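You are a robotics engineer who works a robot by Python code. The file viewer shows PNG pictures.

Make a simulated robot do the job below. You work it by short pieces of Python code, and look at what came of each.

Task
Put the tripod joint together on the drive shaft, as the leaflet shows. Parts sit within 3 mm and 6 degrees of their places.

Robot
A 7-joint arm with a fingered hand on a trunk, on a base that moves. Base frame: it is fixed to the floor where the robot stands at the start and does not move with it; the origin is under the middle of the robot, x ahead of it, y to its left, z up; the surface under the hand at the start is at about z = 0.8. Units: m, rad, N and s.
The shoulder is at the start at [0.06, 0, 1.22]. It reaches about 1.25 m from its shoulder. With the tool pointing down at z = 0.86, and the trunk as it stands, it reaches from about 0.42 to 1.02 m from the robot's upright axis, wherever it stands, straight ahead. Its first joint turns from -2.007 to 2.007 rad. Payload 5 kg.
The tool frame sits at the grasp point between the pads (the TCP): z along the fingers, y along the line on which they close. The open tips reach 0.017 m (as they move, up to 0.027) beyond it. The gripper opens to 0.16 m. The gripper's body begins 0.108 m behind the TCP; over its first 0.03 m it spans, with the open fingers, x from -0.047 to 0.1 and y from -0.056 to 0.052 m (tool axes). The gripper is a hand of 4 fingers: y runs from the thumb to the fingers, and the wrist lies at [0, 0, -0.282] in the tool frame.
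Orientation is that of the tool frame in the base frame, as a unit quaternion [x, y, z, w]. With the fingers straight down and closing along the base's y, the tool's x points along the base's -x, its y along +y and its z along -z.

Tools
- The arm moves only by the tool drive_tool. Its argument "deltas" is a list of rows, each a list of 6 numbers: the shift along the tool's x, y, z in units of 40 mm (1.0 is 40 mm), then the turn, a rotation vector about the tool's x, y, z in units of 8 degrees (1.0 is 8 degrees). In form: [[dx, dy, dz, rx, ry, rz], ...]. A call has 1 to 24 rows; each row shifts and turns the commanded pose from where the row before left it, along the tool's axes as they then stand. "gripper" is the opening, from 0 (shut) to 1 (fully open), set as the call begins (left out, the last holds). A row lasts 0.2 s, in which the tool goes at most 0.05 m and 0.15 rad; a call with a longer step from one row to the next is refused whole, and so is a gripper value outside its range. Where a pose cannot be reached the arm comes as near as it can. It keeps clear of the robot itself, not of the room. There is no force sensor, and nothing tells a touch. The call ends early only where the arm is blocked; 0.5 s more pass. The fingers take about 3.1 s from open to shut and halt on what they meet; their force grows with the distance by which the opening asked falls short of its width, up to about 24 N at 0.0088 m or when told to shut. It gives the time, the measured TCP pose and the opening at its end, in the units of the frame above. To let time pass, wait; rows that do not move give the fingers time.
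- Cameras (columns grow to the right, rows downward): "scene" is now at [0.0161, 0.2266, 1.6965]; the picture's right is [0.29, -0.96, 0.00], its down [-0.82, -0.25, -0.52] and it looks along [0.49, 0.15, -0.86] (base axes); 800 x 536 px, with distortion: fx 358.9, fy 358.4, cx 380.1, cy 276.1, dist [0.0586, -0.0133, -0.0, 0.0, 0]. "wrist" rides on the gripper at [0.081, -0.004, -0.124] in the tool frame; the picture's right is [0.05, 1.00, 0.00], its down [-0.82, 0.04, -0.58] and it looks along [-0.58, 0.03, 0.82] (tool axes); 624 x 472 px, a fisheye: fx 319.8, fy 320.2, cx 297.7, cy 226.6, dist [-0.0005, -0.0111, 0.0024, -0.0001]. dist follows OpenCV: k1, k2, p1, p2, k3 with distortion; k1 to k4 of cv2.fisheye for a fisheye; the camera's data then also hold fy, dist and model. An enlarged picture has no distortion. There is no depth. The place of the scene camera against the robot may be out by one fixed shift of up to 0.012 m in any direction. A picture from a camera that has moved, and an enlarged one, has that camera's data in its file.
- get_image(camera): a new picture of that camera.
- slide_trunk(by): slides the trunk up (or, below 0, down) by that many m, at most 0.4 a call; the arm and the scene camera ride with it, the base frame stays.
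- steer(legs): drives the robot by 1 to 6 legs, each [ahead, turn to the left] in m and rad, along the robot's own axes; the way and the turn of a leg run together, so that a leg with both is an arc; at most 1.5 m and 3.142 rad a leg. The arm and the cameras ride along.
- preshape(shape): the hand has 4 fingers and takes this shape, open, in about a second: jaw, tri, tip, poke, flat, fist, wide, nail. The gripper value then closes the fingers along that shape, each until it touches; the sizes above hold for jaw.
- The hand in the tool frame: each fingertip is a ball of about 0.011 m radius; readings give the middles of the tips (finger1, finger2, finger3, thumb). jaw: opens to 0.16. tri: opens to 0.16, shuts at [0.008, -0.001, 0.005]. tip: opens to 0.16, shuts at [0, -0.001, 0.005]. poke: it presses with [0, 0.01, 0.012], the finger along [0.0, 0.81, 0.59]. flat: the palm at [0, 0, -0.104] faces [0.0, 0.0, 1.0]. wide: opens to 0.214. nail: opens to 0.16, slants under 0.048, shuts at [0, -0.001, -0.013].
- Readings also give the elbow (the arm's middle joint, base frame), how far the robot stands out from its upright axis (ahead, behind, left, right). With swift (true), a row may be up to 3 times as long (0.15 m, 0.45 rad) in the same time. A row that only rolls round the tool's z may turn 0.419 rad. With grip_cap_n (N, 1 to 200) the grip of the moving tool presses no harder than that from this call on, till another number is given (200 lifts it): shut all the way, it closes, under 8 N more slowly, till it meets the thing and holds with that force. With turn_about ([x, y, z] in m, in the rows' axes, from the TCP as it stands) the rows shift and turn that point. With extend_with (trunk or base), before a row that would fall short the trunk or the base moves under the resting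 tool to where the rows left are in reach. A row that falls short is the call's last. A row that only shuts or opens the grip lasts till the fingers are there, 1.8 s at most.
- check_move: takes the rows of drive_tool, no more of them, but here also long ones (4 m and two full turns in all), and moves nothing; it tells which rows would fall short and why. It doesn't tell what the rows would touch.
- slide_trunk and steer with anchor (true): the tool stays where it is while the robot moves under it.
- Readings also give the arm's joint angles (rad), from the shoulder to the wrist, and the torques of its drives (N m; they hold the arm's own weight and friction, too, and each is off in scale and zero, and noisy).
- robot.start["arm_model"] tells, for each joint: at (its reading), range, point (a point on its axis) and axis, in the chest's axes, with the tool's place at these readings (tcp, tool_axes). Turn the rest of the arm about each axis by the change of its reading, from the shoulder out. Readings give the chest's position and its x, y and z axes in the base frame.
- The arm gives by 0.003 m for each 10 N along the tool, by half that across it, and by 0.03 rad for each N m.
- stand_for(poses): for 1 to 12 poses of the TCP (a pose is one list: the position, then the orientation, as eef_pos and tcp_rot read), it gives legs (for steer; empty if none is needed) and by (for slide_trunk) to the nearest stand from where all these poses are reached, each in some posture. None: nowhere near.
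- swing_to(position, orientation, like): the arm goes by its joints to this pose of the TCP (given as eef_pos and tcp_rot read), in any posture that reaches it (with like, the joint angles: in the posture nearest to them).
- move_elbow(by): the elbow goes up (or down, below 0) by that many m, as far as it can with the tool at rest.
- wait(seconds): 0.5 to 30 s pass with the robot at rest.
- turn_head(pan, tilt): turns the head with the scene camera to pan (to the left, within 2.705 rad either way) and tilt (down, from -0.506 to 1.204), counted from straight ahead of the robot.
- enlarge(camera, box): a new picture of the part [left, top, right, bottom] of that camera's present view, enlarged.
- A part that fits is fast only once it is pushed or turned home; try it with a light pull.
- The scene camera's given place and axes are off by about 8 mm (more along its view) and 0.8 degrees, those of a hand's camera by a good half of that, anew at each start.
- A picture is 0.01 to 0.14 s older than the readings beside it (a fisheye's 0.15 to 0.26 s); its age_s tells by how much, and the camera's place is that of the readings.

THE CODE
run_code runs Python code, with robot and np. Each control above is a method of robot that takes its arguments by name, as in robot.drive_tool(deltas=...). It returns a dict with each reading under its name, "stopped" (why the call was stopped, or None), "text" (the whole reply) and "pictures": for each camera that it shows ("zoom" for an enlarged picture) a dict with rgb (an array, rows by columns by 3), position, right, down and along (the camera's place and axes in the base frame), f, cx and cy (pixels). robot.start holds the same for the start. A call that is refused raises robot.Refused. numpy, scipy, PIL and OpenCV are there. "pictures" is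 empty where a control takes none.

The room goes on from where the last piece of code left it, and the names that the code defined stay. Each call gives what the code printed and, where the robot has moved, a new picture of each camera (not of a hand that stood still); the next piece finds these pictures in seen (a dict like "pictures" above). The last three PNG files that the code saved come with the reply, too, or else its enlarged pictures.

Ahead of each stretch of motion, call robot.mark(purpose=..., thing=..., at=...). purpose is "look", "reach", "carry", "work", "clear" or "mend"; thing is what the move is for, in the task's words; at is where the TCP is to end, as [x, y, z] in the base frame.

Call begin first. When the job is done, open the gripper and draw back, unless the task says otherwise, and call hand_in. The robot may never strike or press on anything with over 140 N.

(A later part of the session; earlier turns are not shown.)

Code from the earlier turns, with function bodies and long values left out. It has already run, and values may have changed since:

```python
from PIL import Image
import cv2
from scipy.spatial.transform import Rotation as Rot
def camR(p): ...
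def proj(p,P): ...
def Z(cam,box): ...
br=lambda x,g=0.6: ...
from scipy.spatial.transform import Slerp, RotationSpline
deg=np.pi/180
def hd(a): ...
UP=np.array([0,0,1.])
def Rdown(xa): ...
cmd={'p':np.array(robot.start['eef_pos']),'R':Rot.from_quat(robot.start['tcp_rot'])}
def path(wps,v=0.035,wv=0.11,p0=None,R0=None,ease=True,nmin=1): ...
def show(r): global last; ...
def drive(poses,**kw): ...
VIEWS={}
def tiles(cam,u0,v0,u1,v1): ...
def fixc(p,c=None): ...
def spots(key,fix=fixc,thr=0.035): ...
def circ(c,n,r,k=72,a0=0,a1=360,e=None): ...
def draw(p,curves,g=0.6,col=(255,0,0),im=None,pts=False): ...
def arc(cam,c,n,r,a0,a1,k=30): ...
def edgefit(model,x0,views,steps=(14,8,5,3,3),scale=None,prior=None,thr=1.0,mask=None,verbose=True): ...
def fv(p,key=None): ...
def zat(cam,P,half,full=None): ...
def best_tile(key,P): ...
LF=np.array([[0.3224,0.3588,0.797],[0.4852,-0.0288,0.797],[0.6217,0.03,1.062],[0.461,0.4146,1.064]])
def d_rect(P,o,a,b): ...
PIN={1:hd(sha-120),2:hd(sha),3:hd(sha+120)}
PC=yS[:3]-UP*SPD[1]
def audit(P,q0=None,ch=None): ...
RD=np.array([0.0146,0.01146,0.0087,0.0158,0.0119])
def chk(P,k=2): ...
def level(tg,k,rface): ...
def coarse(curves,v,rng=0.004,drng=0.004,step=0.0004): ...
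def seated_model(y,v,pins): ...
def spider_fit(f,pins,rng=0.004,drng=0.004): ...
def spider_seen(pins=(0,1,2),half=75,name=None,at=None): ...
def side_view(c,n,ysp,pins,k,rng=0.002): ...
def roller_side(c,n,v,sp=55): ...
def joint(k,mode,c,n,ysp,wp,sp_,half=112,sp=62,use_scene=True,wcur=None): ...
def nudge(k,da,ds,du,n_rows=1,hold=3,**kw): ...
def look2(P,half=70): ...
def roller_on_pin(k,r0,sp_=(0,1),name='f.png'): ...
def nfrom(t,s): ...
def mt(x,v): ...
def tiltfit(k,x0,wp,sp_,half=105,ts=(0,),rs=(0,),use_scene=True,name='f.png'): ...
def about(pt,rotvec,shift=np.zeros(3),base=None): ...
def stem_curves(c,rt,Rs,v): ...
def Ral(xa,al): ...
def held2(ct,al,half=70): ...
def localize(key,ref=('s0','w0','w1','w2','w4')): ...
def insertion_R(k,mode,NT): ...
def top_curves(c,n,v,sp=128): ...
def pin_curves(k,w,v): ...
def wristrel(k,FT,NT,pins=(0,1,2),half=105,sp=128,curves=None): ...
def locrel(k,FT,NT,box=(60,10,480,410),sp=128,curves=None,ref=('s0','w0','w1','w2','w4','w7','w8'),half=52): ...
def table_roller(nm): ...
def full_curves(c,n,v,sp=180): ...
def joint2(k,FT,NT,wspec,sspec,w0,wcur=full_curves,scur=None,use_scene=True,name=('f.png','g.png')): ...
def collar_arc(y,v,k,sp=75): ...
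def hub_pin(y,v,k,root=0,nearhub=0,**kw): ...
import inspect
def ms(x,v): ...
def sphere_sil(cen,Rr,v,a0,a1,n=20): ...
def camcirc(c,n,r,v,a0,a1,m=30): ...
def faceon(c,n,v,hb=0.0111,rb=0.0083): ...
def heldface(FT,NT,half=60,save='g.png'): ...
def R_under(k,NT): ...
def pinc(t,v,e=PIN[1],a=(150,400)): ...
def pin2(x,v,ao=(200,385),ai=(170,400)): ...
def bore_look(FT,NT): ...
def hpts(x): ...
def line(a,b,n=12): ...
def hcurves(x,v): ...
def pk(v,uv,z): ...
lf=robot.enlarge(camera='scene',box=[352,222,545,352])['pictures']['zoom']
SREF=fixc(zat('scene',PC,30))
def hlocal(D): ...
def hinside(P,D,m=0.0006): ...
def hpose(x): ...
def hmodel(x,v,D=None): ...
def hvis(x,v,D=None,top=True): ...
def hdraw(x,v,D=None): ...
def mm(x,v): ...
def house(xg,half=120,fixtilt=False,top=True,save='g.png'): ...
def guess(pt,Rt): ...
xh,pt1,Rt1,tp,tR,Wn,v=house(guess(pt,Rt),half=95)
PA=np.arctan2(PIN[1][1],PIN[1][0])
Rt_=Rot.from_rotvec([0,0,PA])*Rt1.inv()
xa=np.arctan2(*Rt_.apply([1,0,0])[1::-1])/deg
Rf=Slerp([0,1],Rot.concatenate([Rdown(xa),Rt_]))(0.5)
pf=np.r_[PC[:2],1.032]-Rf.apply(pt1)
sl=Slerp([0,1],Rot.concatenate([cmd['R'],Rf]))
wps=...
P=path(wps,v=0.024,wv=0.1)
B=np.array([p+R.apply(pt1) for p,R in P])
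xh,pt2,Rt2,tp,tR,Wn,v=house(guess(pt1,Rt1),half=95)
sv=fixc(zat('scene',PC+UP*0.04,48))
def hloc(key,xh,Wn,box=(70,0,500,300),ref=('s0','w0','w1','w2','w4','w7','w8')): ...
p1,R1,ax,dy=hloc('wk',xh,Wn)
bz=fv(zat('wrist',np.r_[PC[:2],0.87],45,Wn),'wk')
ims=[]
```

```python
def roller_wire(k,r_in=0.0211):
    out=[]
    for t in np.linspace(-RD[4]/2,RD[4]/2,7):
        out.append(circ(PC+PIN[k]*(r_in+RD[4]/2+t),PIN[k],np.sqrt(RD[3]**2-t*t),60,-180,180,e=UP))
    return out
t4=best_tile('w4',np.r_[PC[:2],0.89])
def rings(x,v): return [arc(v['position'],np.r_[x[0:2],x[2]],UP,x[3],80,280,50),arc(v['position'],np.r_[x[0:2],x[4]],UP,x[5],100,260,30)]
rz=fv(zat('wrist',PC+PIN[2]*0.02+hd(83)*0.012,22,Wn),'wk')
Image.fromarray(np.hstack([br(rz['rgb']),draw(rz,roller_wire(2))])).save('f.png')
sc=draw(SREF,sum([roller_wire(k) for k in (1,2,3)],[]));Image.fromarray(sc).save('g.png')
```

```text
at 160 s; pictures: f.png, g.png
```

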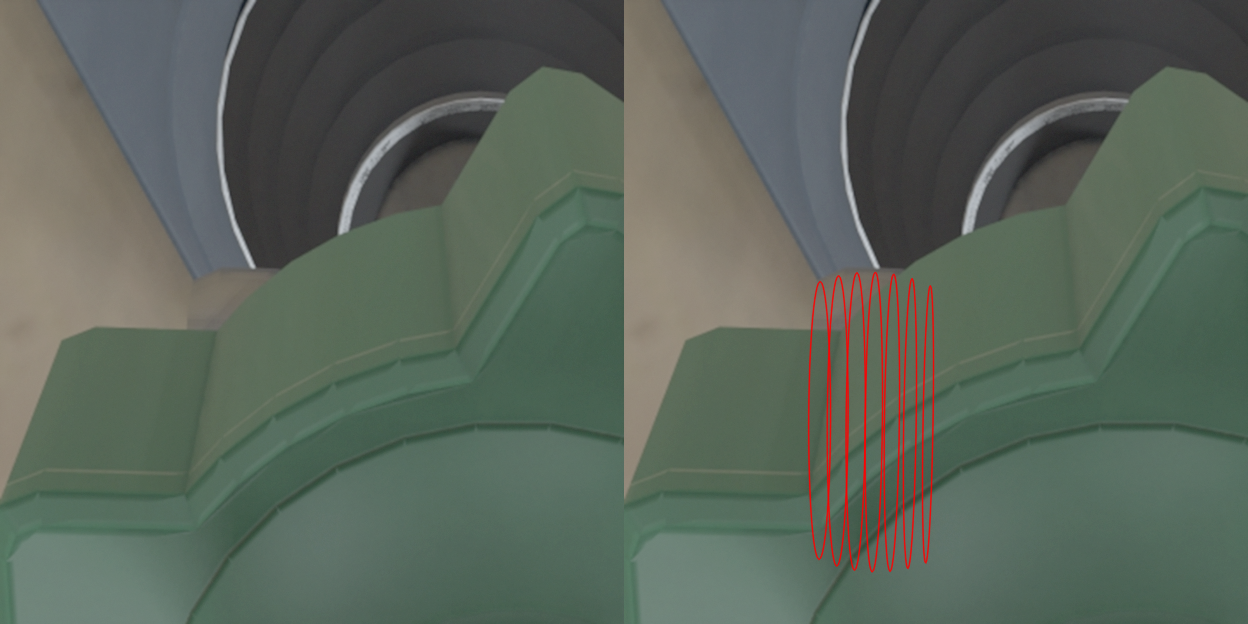

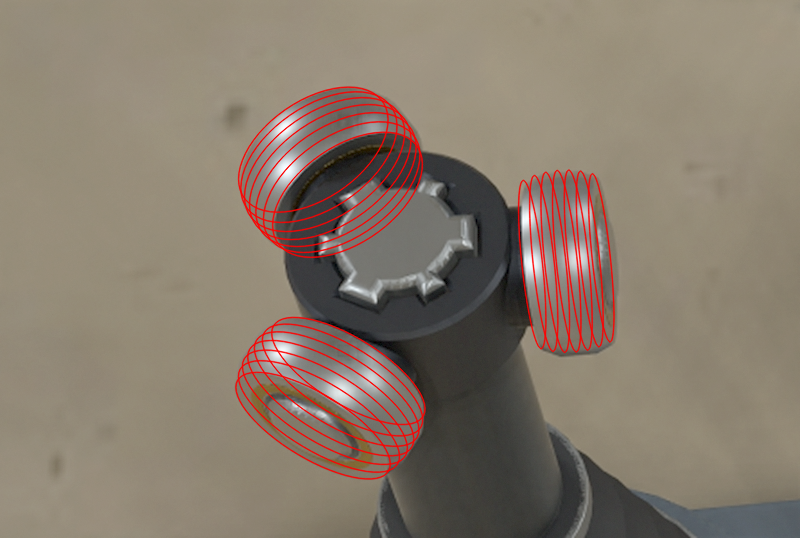

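```python
off=cmd['p']-tp;pb=hpose(xh)[0]+off
rv=-ax+UP*(-dy);sh=np.r_[(PC-p1)[:2],PC[2]+0.019-p1[2]];print(sh*1e3,rv/deg)
P=[about(pb,rv*a,sh*[a,a,b]) for a,b in ((0.35,0.12),(0.7,0.35),(0.95,0.6),(1,0.8),(1,0.94),(1,1))]
r=drive(P+[P[-1]]*3)
xh,pt2,Rt2,tp,tR,Wn,v=house(guess(pt2,Rt2),half=95)
p1,R1,ax,dy=hloc('wk',xh,Wn)
```

```text
[  1.9852  -0.9261 -18.1137] [-0.1802 -0.8081 -0.3739]
t 161.8 stopped None pos [0.4087 0.5315 1.1049] err mm [ 1.4489 -0.5501 -1.3884] rot err deg [ 0.0663 -0.1276 -0.2037] open 0.0221
 tips [[0.0298, 0.0948, 0.0051], [0.0, 0.0214, 0.0059], [-0.0298, 0.0954, 0.0038], [0.0004, -0.0227, 0.0039]]
 q [-1.524, 0.529, -0.682, 1.838, 0.393, 0.902, 0.805] tau [0.18, -26.64, -3.88, -17.24, -0.3, -0.34, -0.04] elbow [0.103, 0.2805, 1.6377] chest [-0.0002, 0.0011, 1.2195]
 cam-derived tcp [0.4067 0.531  1.1035] err mm [-0.5314 -1.0499 -2.7682] rot err [ 0.014  -0.3194 -0.2834]
fit: [(228, 396, 0.97)]
fit: [(187, 396, 0.49)]
housing base [0.4078 0.5314 1.0107] tilt [-0.048  -0.1665] yaw 53.28270570947065 | base in tool [ 0.2299 -1.3661 92.8488] stem at pads [0.6168 0.6316 5.2724]
wk 64 spots, rms mm 0.1047799139187514 dv [-0.2276  0.3517 -1.0243 -0.9006 -0.6128 -1.0953]
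LOC base rel spider mm [ 0.8249 -1.7053 18.6639] tilt [-0.0944 -0.0975] yaw err -0.059015990298308056
at 162 s; pictures: scene, wrist, g.png
```

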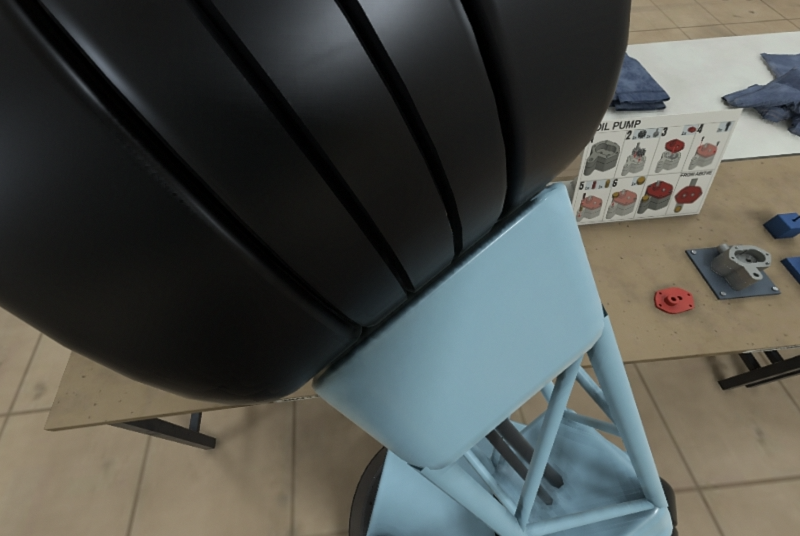

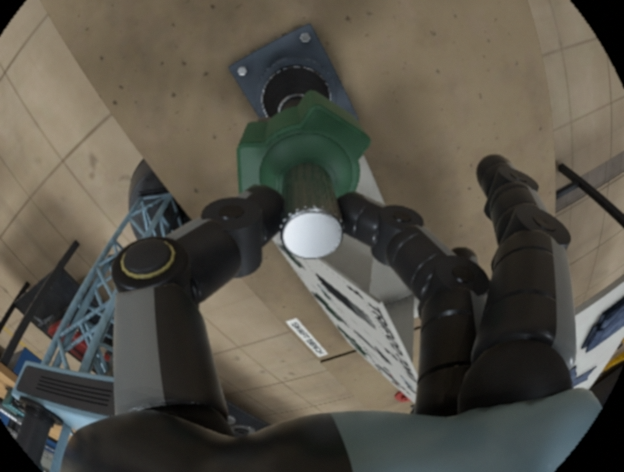

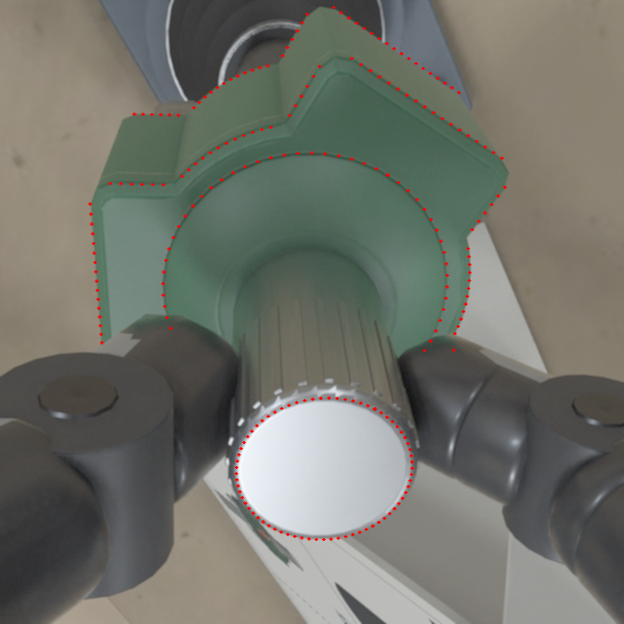

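```python
p0=cmd['p'].copy();sh=np.r_[(PC-p1)[:2]*0.85,-0.004]
P=[(p0+sh*[a,a,b],cmd['R']) for a,b in ((0.7,0.25),(1,0.65),(1,1))]
r=drive(P+[P[-1]]*3)
xh,pt2,Rt2,tp,tR,Wn,v=house(guess(pt2,Rt2),half=95,save=None)
p1,R1,ax,dy=hloc('wk',xh,Wn)
rz=fv(zat('wrist',PC+PIN[2]*0.02+hd(83)*0.012,22,Wn),'wk')
Image.fromarray(np.hstack([br(rz['rgb']),draw(rz,roller_wire(2))])).save('f.png')
```

```text
t 163.1 stopped None pos [0.4066 0.5319 1.1006] err mm [ 0.05   -1.5995 -1.6884] rot err deg [ 0.0663 -0.1276 -0.2037] open 0.0221
 tips [[0.0298, 0.0948, 0.0051], [0.0, 0.0214, 0.0059], [-0.0298, 0.0954, 0.0038], [0.0004, -0.0227, 0.0039]]
 q [-1.52, 0.534, -0.679, 1.838, 0.398, 0.897, 0.805] tau [0.03, -25.82, -4.13, -15.73, -0.42, -0.4, -0.09] elbow [0.1002, 0.2835, 1.633] chest [-0.0002, 0.0011, 1.2195]
 cam-derived tcp [0.4055 0.5327 1.1005] err mm [-1.096  -0.7965 -1.7987] rot err [-0.033  -0.2765 -0.3346]
fit: [(229, 396, 0.99)]
fit: [(194, 396, 0.43)]
housing base [0.4065 0.5328 1.0075] tilt [-0.3283 -0.1278] yaw 53.20863091030303 | base in tool [-0.0049 -1.35   92.9979] stem at pads [0.7341 0.5894 5.4225]
wk 65 spots, rms mm 0.144182082392789 dv [ 0.588  -0.1423  0.0324  0.037   0.3899 -1.6191]
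LOC base rel spider mm [ 0.5144 -0.4028 14.2831] tilt [-0.3252 -0.0935] yaw err -0.07421718075191845
at 163 s; pictures: scene, wrist, f.png
```

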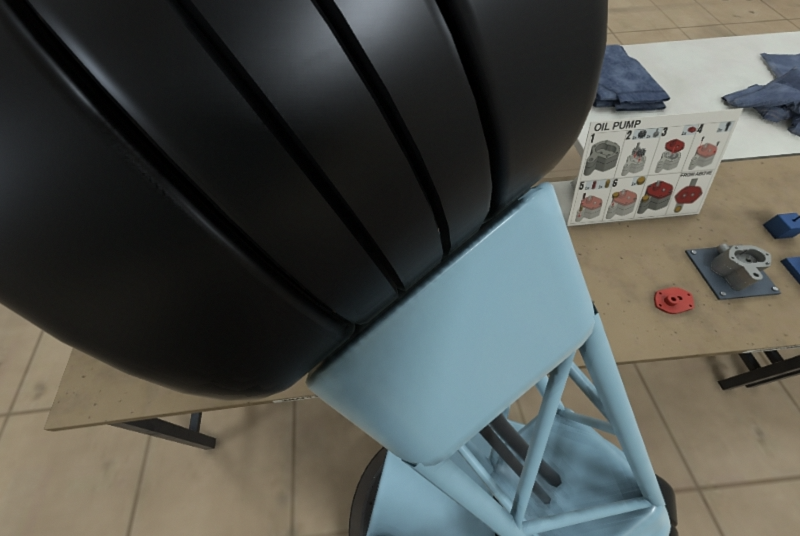

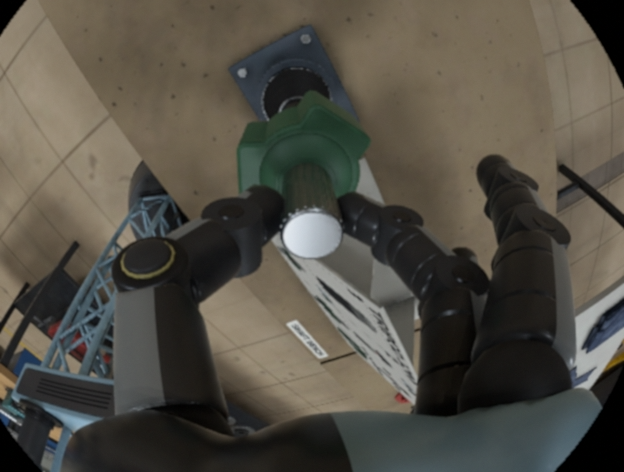

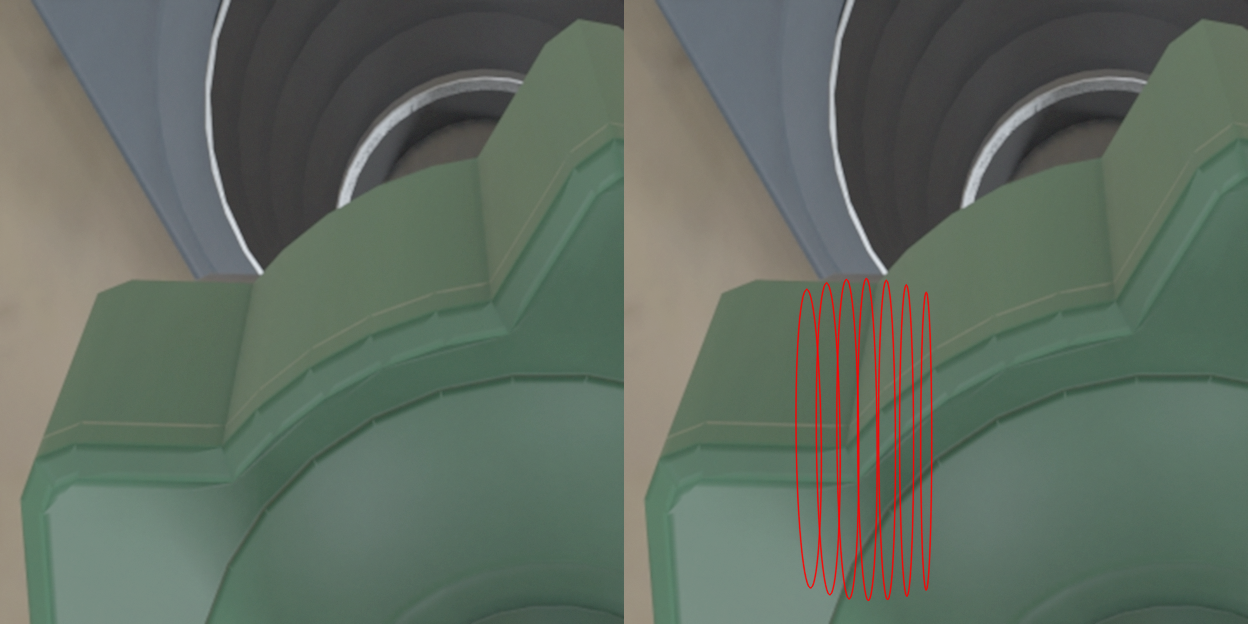

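```python
p0=cmd['p'].copy();lat=np.array([-0.0004,0.0007,0])
robot.mark(purpose='work',thing='housing',at=[float(p0[0]),float(p0[1]),1.063])
P=[(p0+lat-UP*h,cmd['R']) for h in (0.0015,0.004,0.0065,0.009,0.0115,0.014,0.0165,0.018)]
r=drive(P+[P[-1]]*3)
xh,pt3,Rt3,tp,tR,Wn,v=house(guess(pt2,Rt2),half=95)
p1,R1,ax,dy=hloc('wk',xh,Wn)
```

```text
t 165.4 stopped None pos [0.406  0.5322 1.0834] err mm [-0.15   -1.9995 -0.8884] rot err deg [ 0.0663 -0.1276 -0.2037] open 0.0218
 tips [[0.0298, 0.0948, 0.0051], [0.0, 0.0214, 0.0059], [-0.0298, 0.0954, 0.0038], [0.0004, -0.0227, 0.0039]]
 q [-1.524, 0.56, -0.681, 1.85, 0.428, 0.871, 0.784] tau [0.23, -26.45, -5.17, -18.15, -0.33, -0.09, -0.02] elbow [0.1032, 0.2916, 1.6263] chest [0.0001, 0.0011, 1.22]
 cam-derived tcp [0.4047 0.5327 1.0826] err mm [-1.4428 -1.511  -1.6601] rot err [ 0.0108 -0.2764 -0.2263]
fit: [(227, 396, 0.98)]
fit: [(184, 396, 0.51)]
housing base [0.4057 0.5331 0.9899] tilt [ 0.0101 -0.1422] yaw 53.35050636720489 | base in tool [ 0.2108 -1.4109 92.7538] stem at pads [0.5008 0.572  5.1767]
wk 62 spots, rms mm 0.10875388510239321 dv [ 0.3848 -0.5258 -1.0567 -0.6775 -0.5338  0.07  ]
LOC base rel spider mm [-0.5321  0.6809 -2.6119] tilt [-0.0261 -0.1162] yaw err -0.043001070383270605
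at 165 s; pictures: scene, wrist, g.png
```

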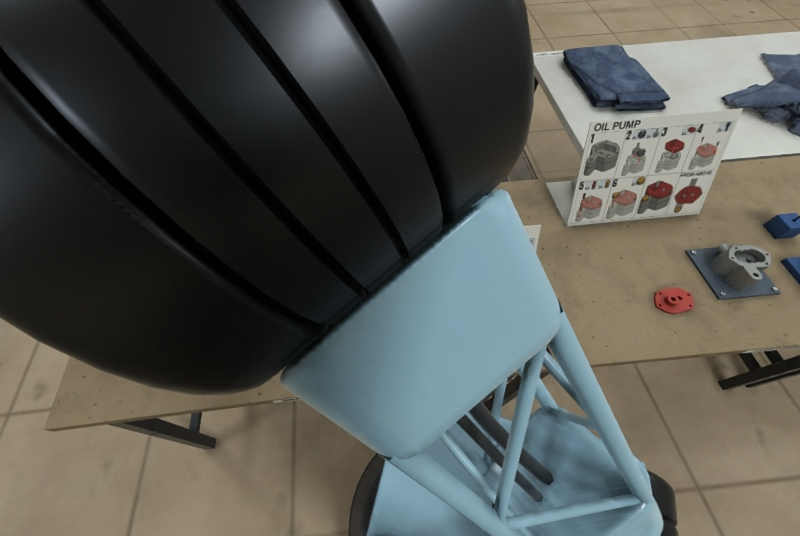

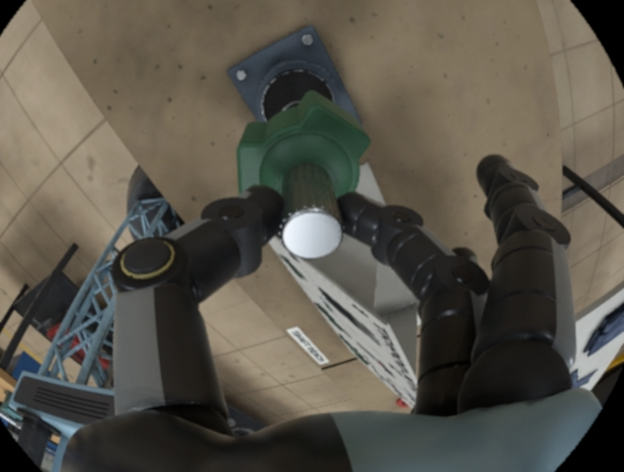

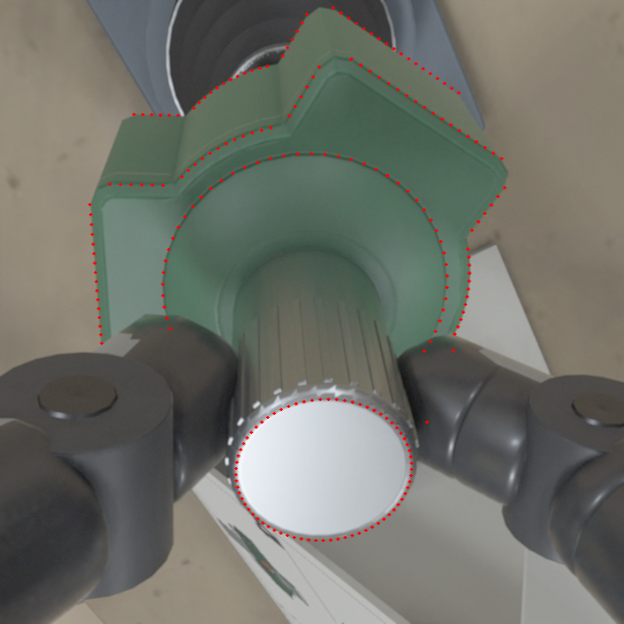

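```python
p0=cmd['p'].copy();lat=np.array([0.0003,-0.0002,0])
P=[(p0+lat*min(1,h/0.01)-UP*h,cmd['R']) for h in (0.002,0.006,0.010,0.014,0.017,0.0195,0.0215,0.023,0.0245)]
r=drive(P+[P[-1]]*3)
xh,pt4,Rt4,tp,tR,Wn,v=house(guess(pt3,Rt3),half=95)
p1,R1,ax,dy=hloc('wk',xh,Wn)
```

```text
t 167.9 stopped None pos [0.4058 0.5333 1.0616] err mm [-0.65   -0.6995  1.8116] rot err deg [ 0.0663 -0.1276 -0.2037] open 0.0223
 tips [[0.0298, 0.0948, 0.0051], [0.0, 0.0214, 0.0059], [-0.0298, 0.0954, 0.0038], [0.0004, -0.0227, 0.0039]]
 q [-1.504, 0.585, -0.656, 1.862, 0.447, 0.833, 0.768] tau [-2.04, -23.36, -4.5, -14.05, -0.11, 0.15, -0.19] elbow [0.1053, 0.3012, 1.6164] chest [-0.0001, 0.0008, 1.2201]
 cam-derived tcp [0.4048 0.5346 1.0611] err mm [-1.6709  0.5582  1.2621] rot err [ 0.1349 -0.3119 -0.2306]
fit: [(233, 396, 0.9)]
fit: [(187, 396, 0.48)]
housing base [0.4059 0.5359 0.9687] tilt [ 0.6344 -0.119 ] yaw 53.31852283567994 | base in tool [ 0.9169 -1.4288 92.3331] stem at pads [0.463  0.7525 4.7614]
wk 55 spots, rms mm 0.11750158133851181 dv [ 0.4386  0.9139  0.3816 -1.7023 -0.8957  0.1118]
LOC base rel spider mm [ -0.5471   1.2324 -24.0315] tilt [ 0.5414 -0.0727] yaw err -0.09048173693022661
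at 168 s; pictures: scene, wrist, g.png
```

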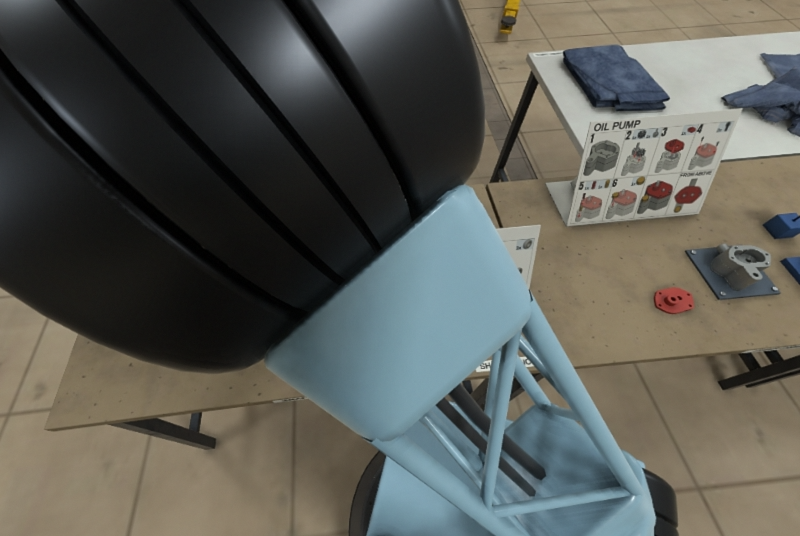

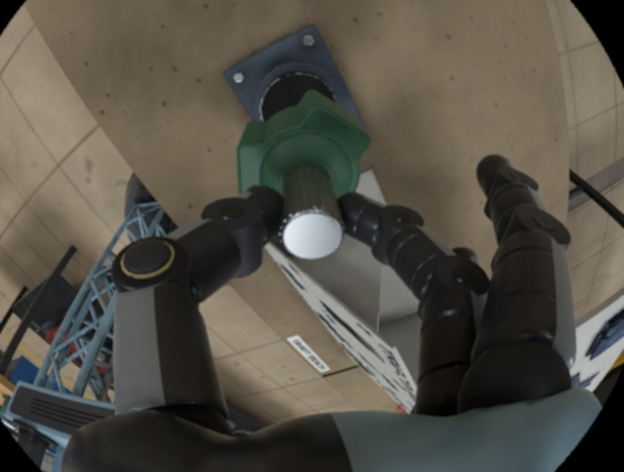

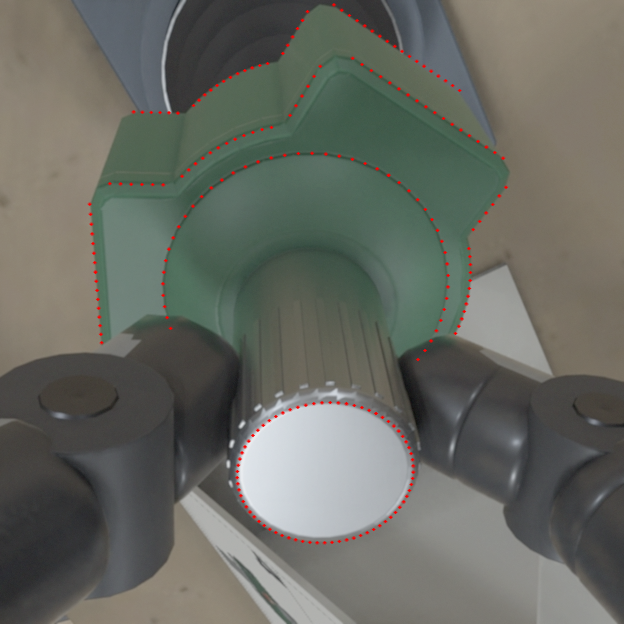

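```python
p0=cmd['p'].copy()
P=[(p0-UP*h,cmd['R']) for h in (0.002,0.004,0.0055)]
r=drive(P+[P[-1]]*3)
xh,pt5,Rt5,tp,tR,Wn,v=house(guess(pt4,Rt4),half=95)
p1,R1,ax,dy=hloc('wk',xh,Wn)
```

```text
t 169.2 stopped None pos [0.4054 0.5335 1.0615] err mm [-1.05   -0.4995  7.2116] rot err deg [ 0.1415 -0.214  -0.2029] open 0.0226
 tips [[0.0298, 0.0948, 0.0051], [0.0, 0.0214, 0.0059], [-0.0298, 0.0954, 0.0038], [0.0002, -0.0228, 0.0027]]
 q [-1.504, 0.586, -0.654, 1.862, 0.449, 0.829, 0.768] tau [-1.64, -19.51, -1.11, -10.39, -0.01, -0.11, -0.03] elbow [0.1051, 0.3037, 1.6177] chest [0.0003, -0.0008, 1.2207]
 cam-derived tcp [0.4049 0.534  1.06  ] err mm [-1.5833  0.041   5.746 ] rot err [ 0.0784 -0.2531 -0.2906]
fit: [(230, 396, 0.87)]
fit: [(190, 396, 0.46)]
housing base [0.4059 0.5348 0.9681] tilt [0.0833 0.0862] yaw 53.19797242038762 | base in tool [ 0.4083 -1.3211 91.9461] stem at pads [0.7352 0.9736 4.3767]
wk 55 spots, rms mm 0.1246449200957281 dv [-0.1409  0.9854 -0.1687  0.8785  1.1863  0.5636]
LOC base rel spider mm [ -0.5481   0.9327 -24.3764] tilt [0.1266 0.0079] yaw err -0.16001430866789648
at 169 s; pictures: scene, wrist, g.png
```

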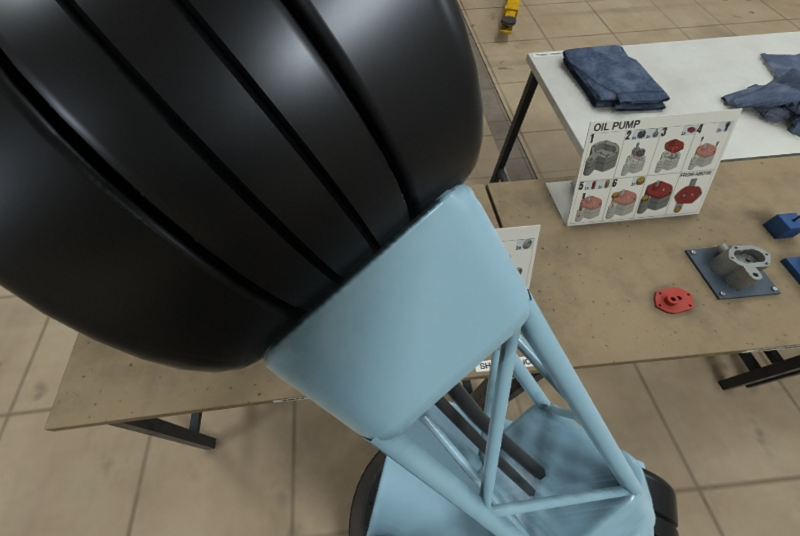

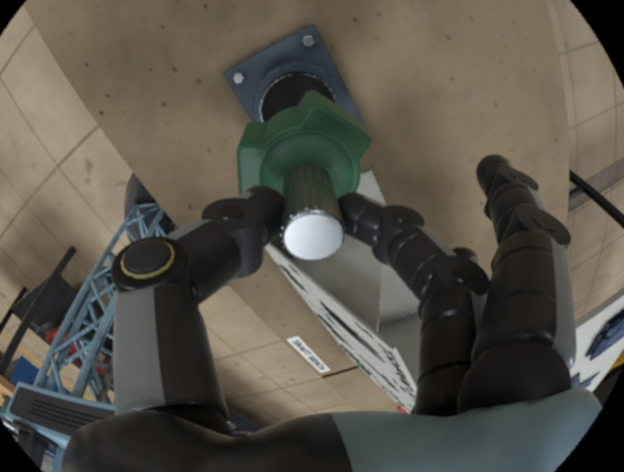

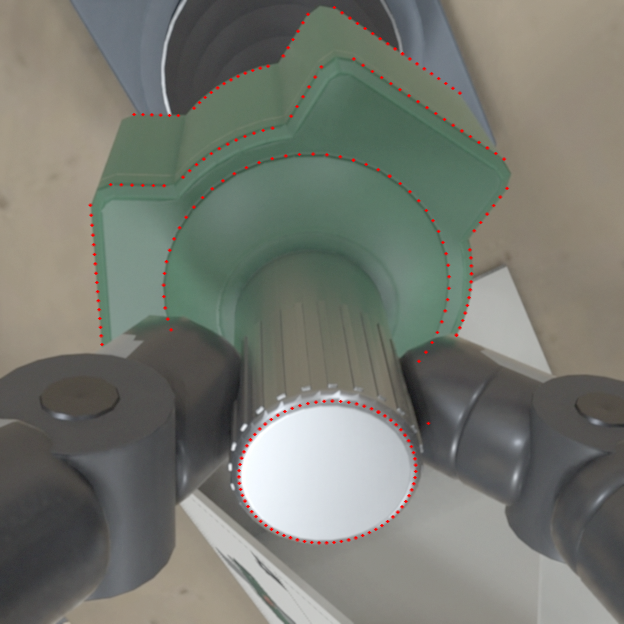

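```python
print(LF)
LFa=np.array(LF);U_=(LFa[1]-LFa[0]);Wd=np.linalg.norm(U_);U_/=Wd;Vv=LFa[3]-LFa[0];Ht=np.linalg.norm(Vv);Vv/=Ht;print(Wd,Ht,U_@Vv)
def rect(u0,u1,v0,v1,res=0.00025,key='s0'):
    uu,vv=np.meshgrid(np.arange(u0,u1,res),np.arange(v1,v0,-res));P=LFa[0]+uu[...,None]*U_+vv[...,None]*Vv
    out=np.zeros(uu.shape+(3,),np.uint8);best=np.full(uu.shape,-1e9)
    for t in VIEWS[key]['tiles']+[lf]:
        f=fv(t,key);uv=proj(f,P.reshape(-1,3)).reshape(uu.shape+(2,)).astype(np.float32);H,W=f['rgb'].shape[:2]
        mg=np.minimum(np.minimum(uv[...,0],W-uv[...,0]),np.minimum(uv[...,1],H-uv[...,1]))
        if t is lf: mg=np.minimum(mg,1)
        im=cv2.remap(f['rgb'],uv[...,0],uv[...,1],cv2.INTER_CUBIC);m=(mg>best)&(mg>0);out[m]=im[m];best[m]=mg[m]
    return out
R_=rect(0,Wd,0,Ht,0.0003);Image.fromarray(br(R_,0.7)).save('f.png');print(R_.shape)
```

```text
[[ 0.3224  0.3588  0.797 ]
 [ 0.4852 -0.0288  0.797 ]
 [ 0.6217  0.03    1.062 ]
 [ 0.461   0.4146  1.064 ]]
0.4204017126511261 0.3059617623167967 0.007276863330812181
(1020, 1402, 3)
at 169 s; pictures: f.png
```

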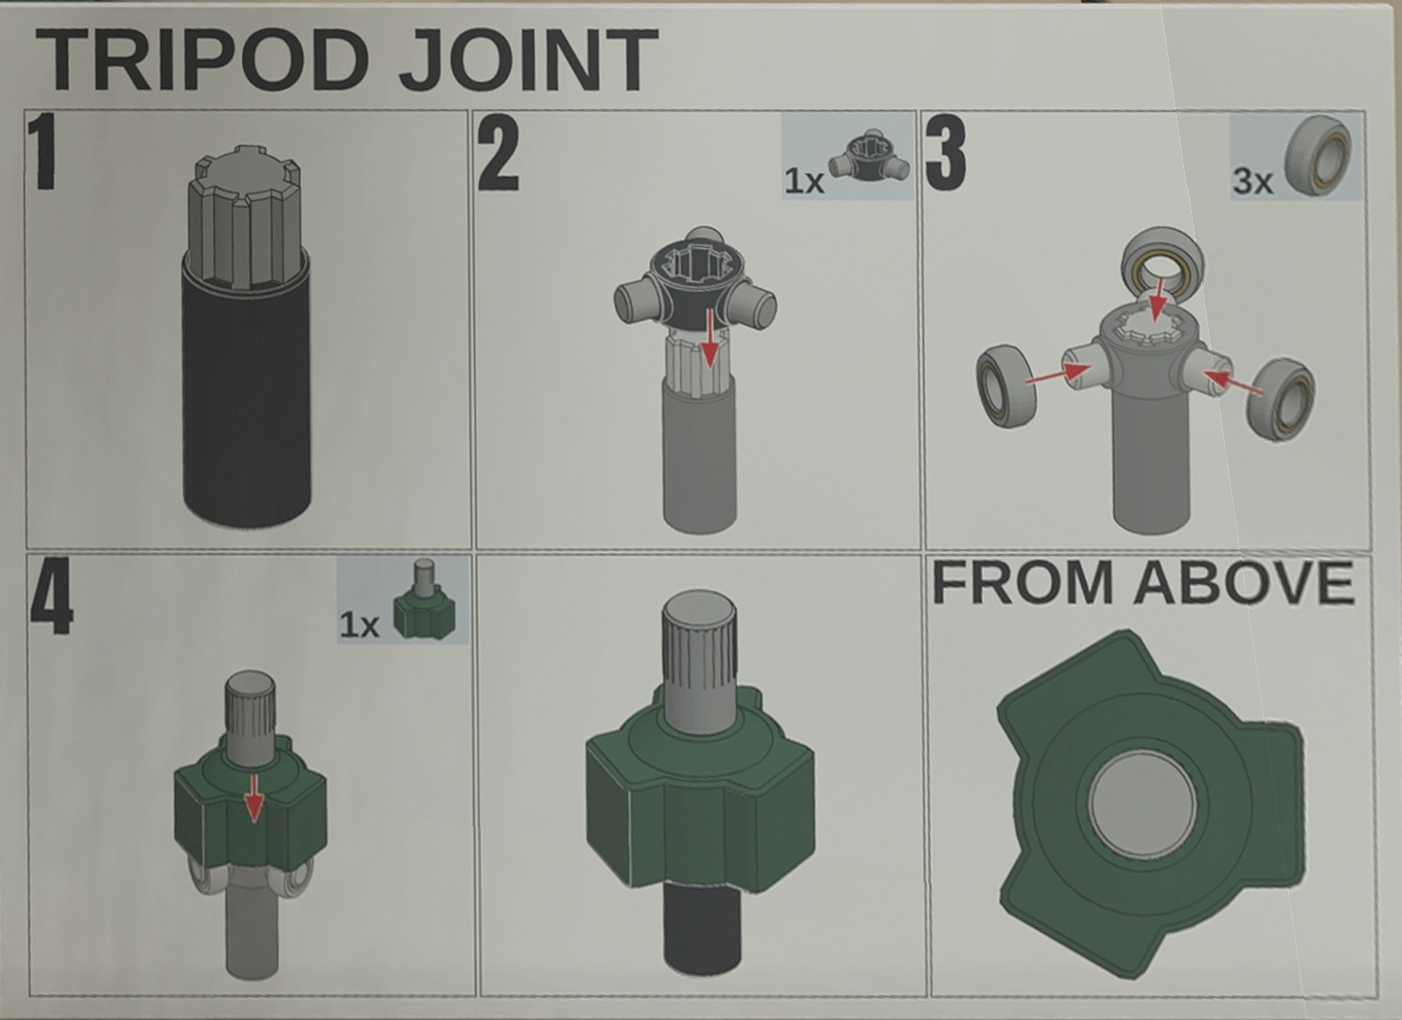

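```python
p0=cmd['p'].copy();print(p0)
P=[(p0+UP*h,cmd['R']) for h in (0.004,0.0075,0.0095,0.011)]
r=drive(P+[P[-1]]*3)
xh,pt6,Rt6,tp,tR,Wn,v=house(guess(pt4,Rt4),half=95)
p1,R1,ax,dy=hloc('wk',xh,Wn)
```

```text
[0.4064 0.534  1.0543]
t 170.7 stopped None pos [0.4064 0.5331 1.0644] err mm [-0.05   -0.8995 -0.8884] rot err deg [ 0.0663 -0.1276 -0.2037] open 0.0223
 tips [[0.0298, 0.0948, 0.0051], [0.0, 0.0214, 0.0059], [-0.0298, 0.0954, 0.0038], [0.0, -0.0232, 0.0036]]
 q [-1.503, 0.579, -0.656, 1.861, 0.442, 0.838, 0.771] tau [-0.04, -26.8, -4.98, -16.02, -0.35, -0.25, -0.13] elbow [0.1068, 0.2986, 1.6209] chest [-0.0, -0.0005, 1.2207]
 cam-derived tcp [0.4051 0.533  1.0632] err mm [-1.3155 -1.0075 -2.0908] rot err [-0.0354 -0.2217 -0.2645]
fit: [(228, 396, 0.98)]
fit: [(190, 396, 0.5)]
housing base [0.4057 0.5333 0.9705] tilt [-0.113  0.225] yaw 53.40161360086841 | base in tool [ 0.1072 -1.7797 92.7031] stem at pads [0.5823 0.6588 5.1384]
wk 55 spots, rms mm 0.1120414056583504 dv [ 0.692   0.47   -0.9299  0.2074  0.5916  0.0524]
LOC base rel spider mm [ -0.086    0.1226 -21.5905] tilt [-0.1042  0.1946] yaw err 0.04713304830894515
at 171 s; pictures: scene, wrist, g.png
```

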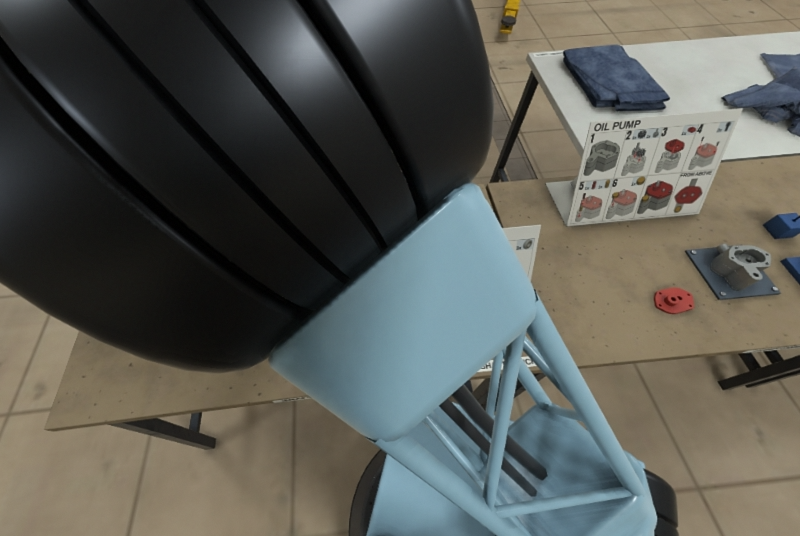

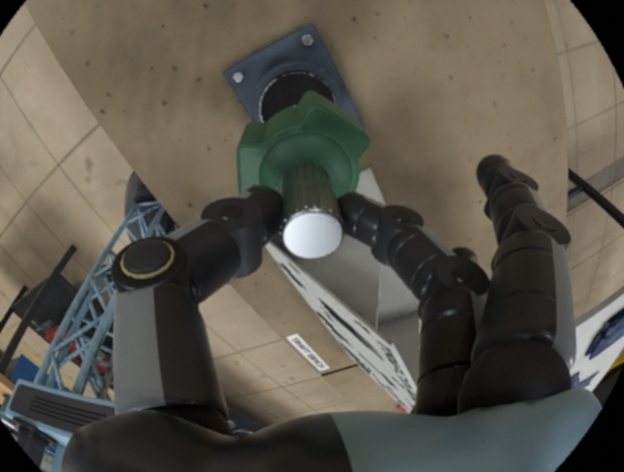

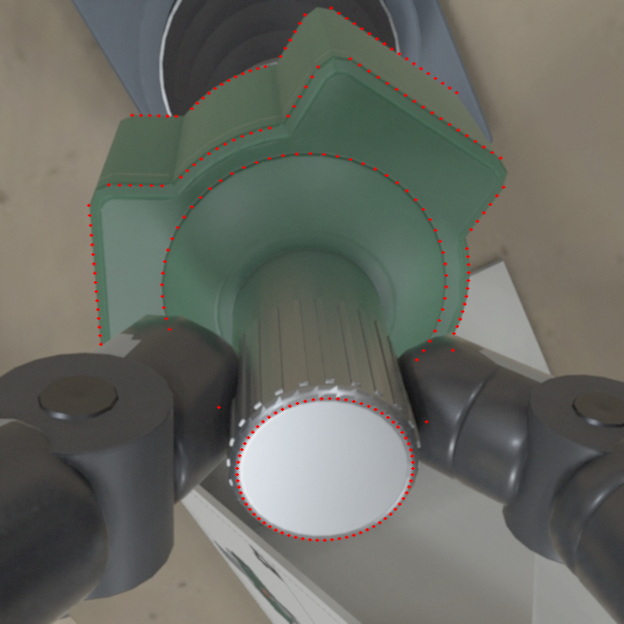

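```python
p0=cmd['p'].copy()
P=[(np.r_[p0[:2],z],cmd['R']) for z in (1.063,1.060,1.056,1.053,1.052,1.052,1.052,1.056,1.0595,1.0605)]
r=drive(P+[P[-1]]*2)
xh,pt7,Rt7,tp,tR,Wn,v=house(guess(pt4,Rt4),half=95)
p1,R1,ax,dy=hloc('wk',xh,Wn)
```

```text
t 173.2 stopped None pos [0.4068 0.5329 1.0603] err mm [ 0.35   -1.0995 -0.2   ] rot err deg [ 0.0663 -0.1276 -0.2037] open 0.0232
 tips [[0.0298, 0.0948, 0.0051], [0.0, 0.0214, 0.0059], [-0.0298, 0.0954, 0.0038], [-0.0002, -0.023, 0.0025]]
 q [-1.499, 0.585, -0.649, 1.861, 0.442, 0.833, 0.771] tau [-0.22, -25.66, -4.05, -15.75, -0.25, -0.57, 0.01] elbow [0.1068, 0.3008, 1.6194] chest [-0.0003, -0.0008, 1.2207]
 cam-derived tcp [0.4072 0.5343 1.0616] err mm [0.7258 0.2909 1.1282] rot err [ 0.0107 -0.2772 -0.2499]
fit: [(233, 396, 0.92)]
fit: [(192, 396, 0.41)]
housing base [0.4077 0.5351 0.9692] tilt [0.1126 0.1401] yaw 53.30474923566908 | base in tool [ 0.4797 -1.9134 92.4222] stem at pads [0.6767 0.5203 4.8562]
wk 56 spots, rms mm 0.11566941063466546 dv [-1.1908  0.4492  0.8647 -0.5256 -0.5117 -0.2173]
LOC base rel spider mm [ -0.2514   0.8991 -24.3533] tilt [0.0855 0.1738] yaw err -0.07444384973312074
at 173 s; pictures: scene, wrist, g.png
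```

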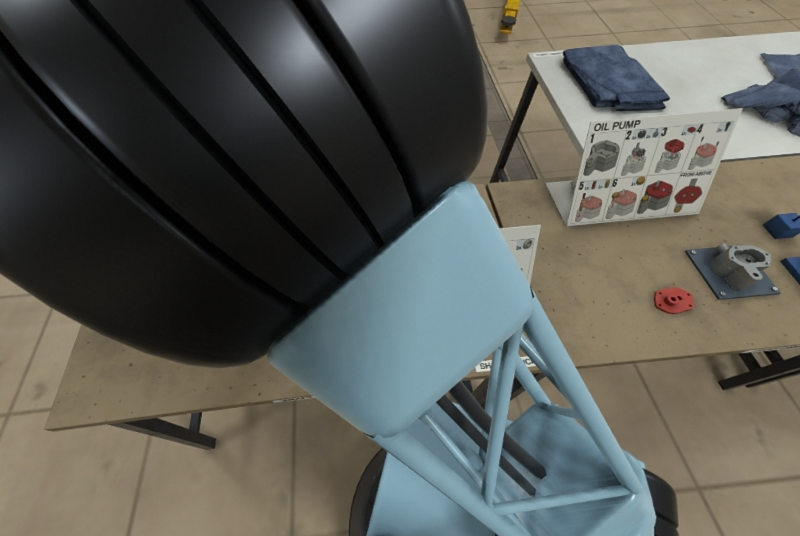

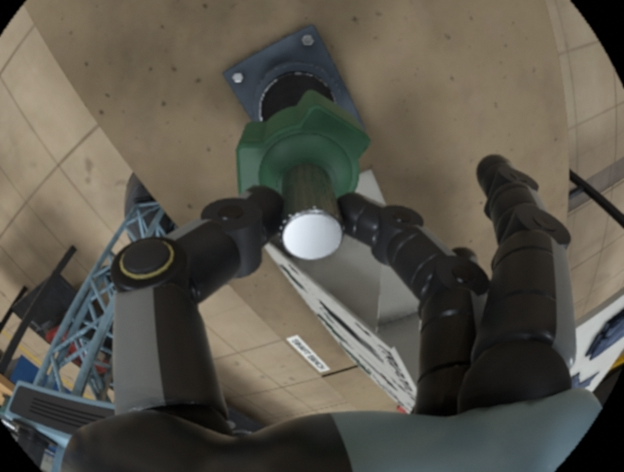

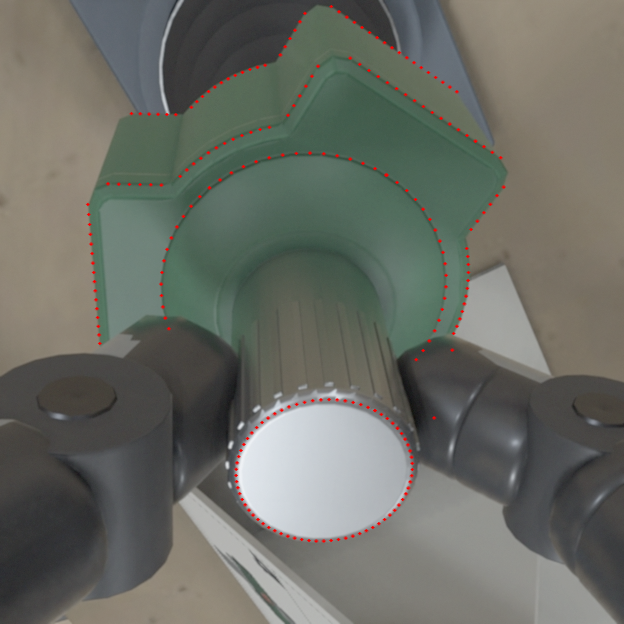

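```python
robot.mark(purpose='clear',thing='housing',at=[0.70,0.42,1.11])
r=robot.drive_tool(deltas=[[0,0,0,0,0,0]]*2,gripper=0.42,grip_cap_n=200);show(r)
xh,pt8,Rt8,tp,tR,Wn,v=house(guess(pt7,Rt7),half=95)
p1,R1,ax,dy=hloc('wk',xh,Wn)
p0=cmd['p'].copy()
wps=[(p0+UP*0.03,cmd['R']),(p0+[0.025,0,0.062],cmd['R']),(np.array([0.55,0.51,1.135]),cmd['R']),(np.array([0.70,0.42,1.11]),Rdown(90))]
P=path(wps,v=0.032,wv=0.1);Q=audit(P);print(chk(P));print(np.array([p for p,_ in P]).round(3))
```

```text
t 175.3 stopped None pos [0.4069 0.5325 1.0603] err mm [ 0.45   -1.4995 -0.2   ] rot err deg [ 0.0663 -0.1276 -0.2037] open 0.0669
 tips [[0.0302, 0.1248, -0.0143], [-0.0004, 0.0445, 0.006], [-0.0303, 0.1246, -0.0148], [0.001, -0.0459, 0.0043]]
 q [-1.497, 0.585, -0.648, 1.862, 0.443, 0.829, 0.771] tau [0.04, -23.59, -3.68, -12.94, -0.28, -0.22, -0.01] elbow [0.1082, 0.3032, 1.6209] chest [-0.0004, -0.0009, 1.2207]
 cam-derived tcp [0.406  0.5337 1.0601] err mm [-0.4937 -0.2654 -0.3996] rot err [ 0.0302 -0.2802 -0.2684]
fit: [(268, 396, 0.65)]
fit: [(228, 396, 0.35)]
housing base [0.4067 0.5346 0.9686] tilt [0.0859 0.1228] yaw 53.100177598674236 | base in tool [ 0.5656 -1.6672 91.4793] stem at pads [0.8293 0.7348 3.9126]
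wk 60 spots, rms mm 0.11300122887089814 dv [-0.443   0.4604  0.2282 -0.2218  0.0302 -0.2997]
LOC base rel spider mm [ -0.3461   0.7703 -24.408 ] tilt [0.0736 0.1324] yaw err -0.25686021319691643
rows 14 min clear leaf 72 strut 244 table 262 shaft 67 pins 63 hous 187 ik err 0.0 q end [-0.82  0.7  -0.38  1.42  0.28  1.07  0.39] max|q| [1.48 0.7  0.63 1.85 0.41 1.07 0.83]
every row is in reach
[[0.406 0.534 1.074]
 [0.408 0.534 1.099]
 [0.428 0.534 1.121]
 [0.457 0.532 1.128]
 [0.486 0.527 1.132]
 [0.515 0.52  1.134]
 [0.544 0.512 1.135]
 [0.572 0.502 1.135]
 [0.599 0.49  1.133]
 [0.625 0.476 1.129]
 [0.65  0.46  1.125]
 [0.673 0.442 1.119]
 [0.691 0.428 1.113]
 [0.7   0.42  1.11 ]]
at 175 s; pictures: scene, wrist, g.png
```

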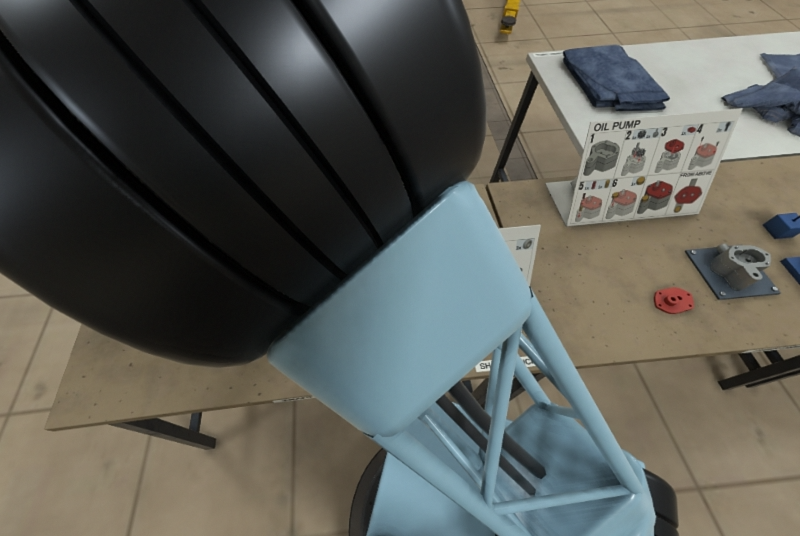

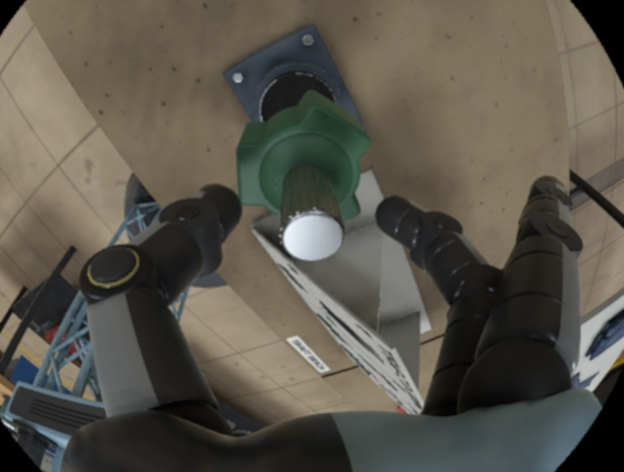

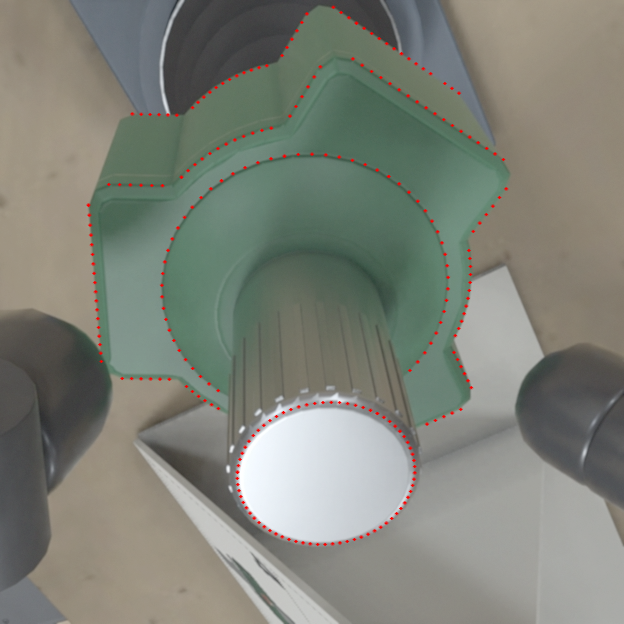

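```python
wps=[(p0+UP*0.04,cmd['R']),(p0+[0.022,0,0.066],cmd['R']),(np.array([0.55,0.51,1.138]),cmd['R']),(np.array([0.70,0.42,1.12]),Rdown(90))]
P=path(wps,v=0.032,wv=0.1)
r=drive(P+[P[-1]]*2,gripper=0.6)
sv=fixc(zat('scene',PC+UP*0.02,48));xg=np.r_[PC[:2],PC[2]-0.0244,0,0,PA];sv['vis']=hvis(xg,sv)
xs=edgefit(hmodel,xg,[sv],steps=(10,8,6,4,3),scale=np.r_[[.001]*3,[.02]*3],mask=lambda v,U:v['vis'],prior=lambda x:(x[:3]-xg[:3])/0.002)
print('scene: base rel spider',(xs[:3]-PC)*1e3,'tilt',xs[3:5]/deg,'yaw err',(xs[5]-PA)/deg)
Image.fromarray(hdraw(xs,sv)).save('f.png')
Image.fromarray(br(Z('scene',[230,170,430,335])['rgb'])).save('g.png')
```

```text
t 179.4 stopped None pos [0.6982 0.4198 1.1172] err mm [-1.8 -0.2 -2.8] rot err deg [-0.1621 -0.     -0.1621] open 0.093
 tips [[0.0295, 0.1238, -0.0154], [-0.0002, 0.0578, 0.0048], [-0.0303, 0.1246, -0.0148], [-0.0002, -0.0601, 0.004]]
 q [-0.965, 0.742, -0.62, 1.415, 0.445, 1.126, 0.281] tau [0.38, -28.03, -4.63, -14.62, -0.28, -0.45, -0.2] elbow [0.2879, 0.2876, 1.5645] chest [0.0012, 0.0005, 1.2188]
fit: [(268, 396, 0.42)]
scene: base rel spider [  0.1481   0.8829 -25.3355] tilt [0.3278 0.479 ] yaw err -0.18234188215386532
at 179 s; pictures: scene, wrist, f.png, g.png
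```

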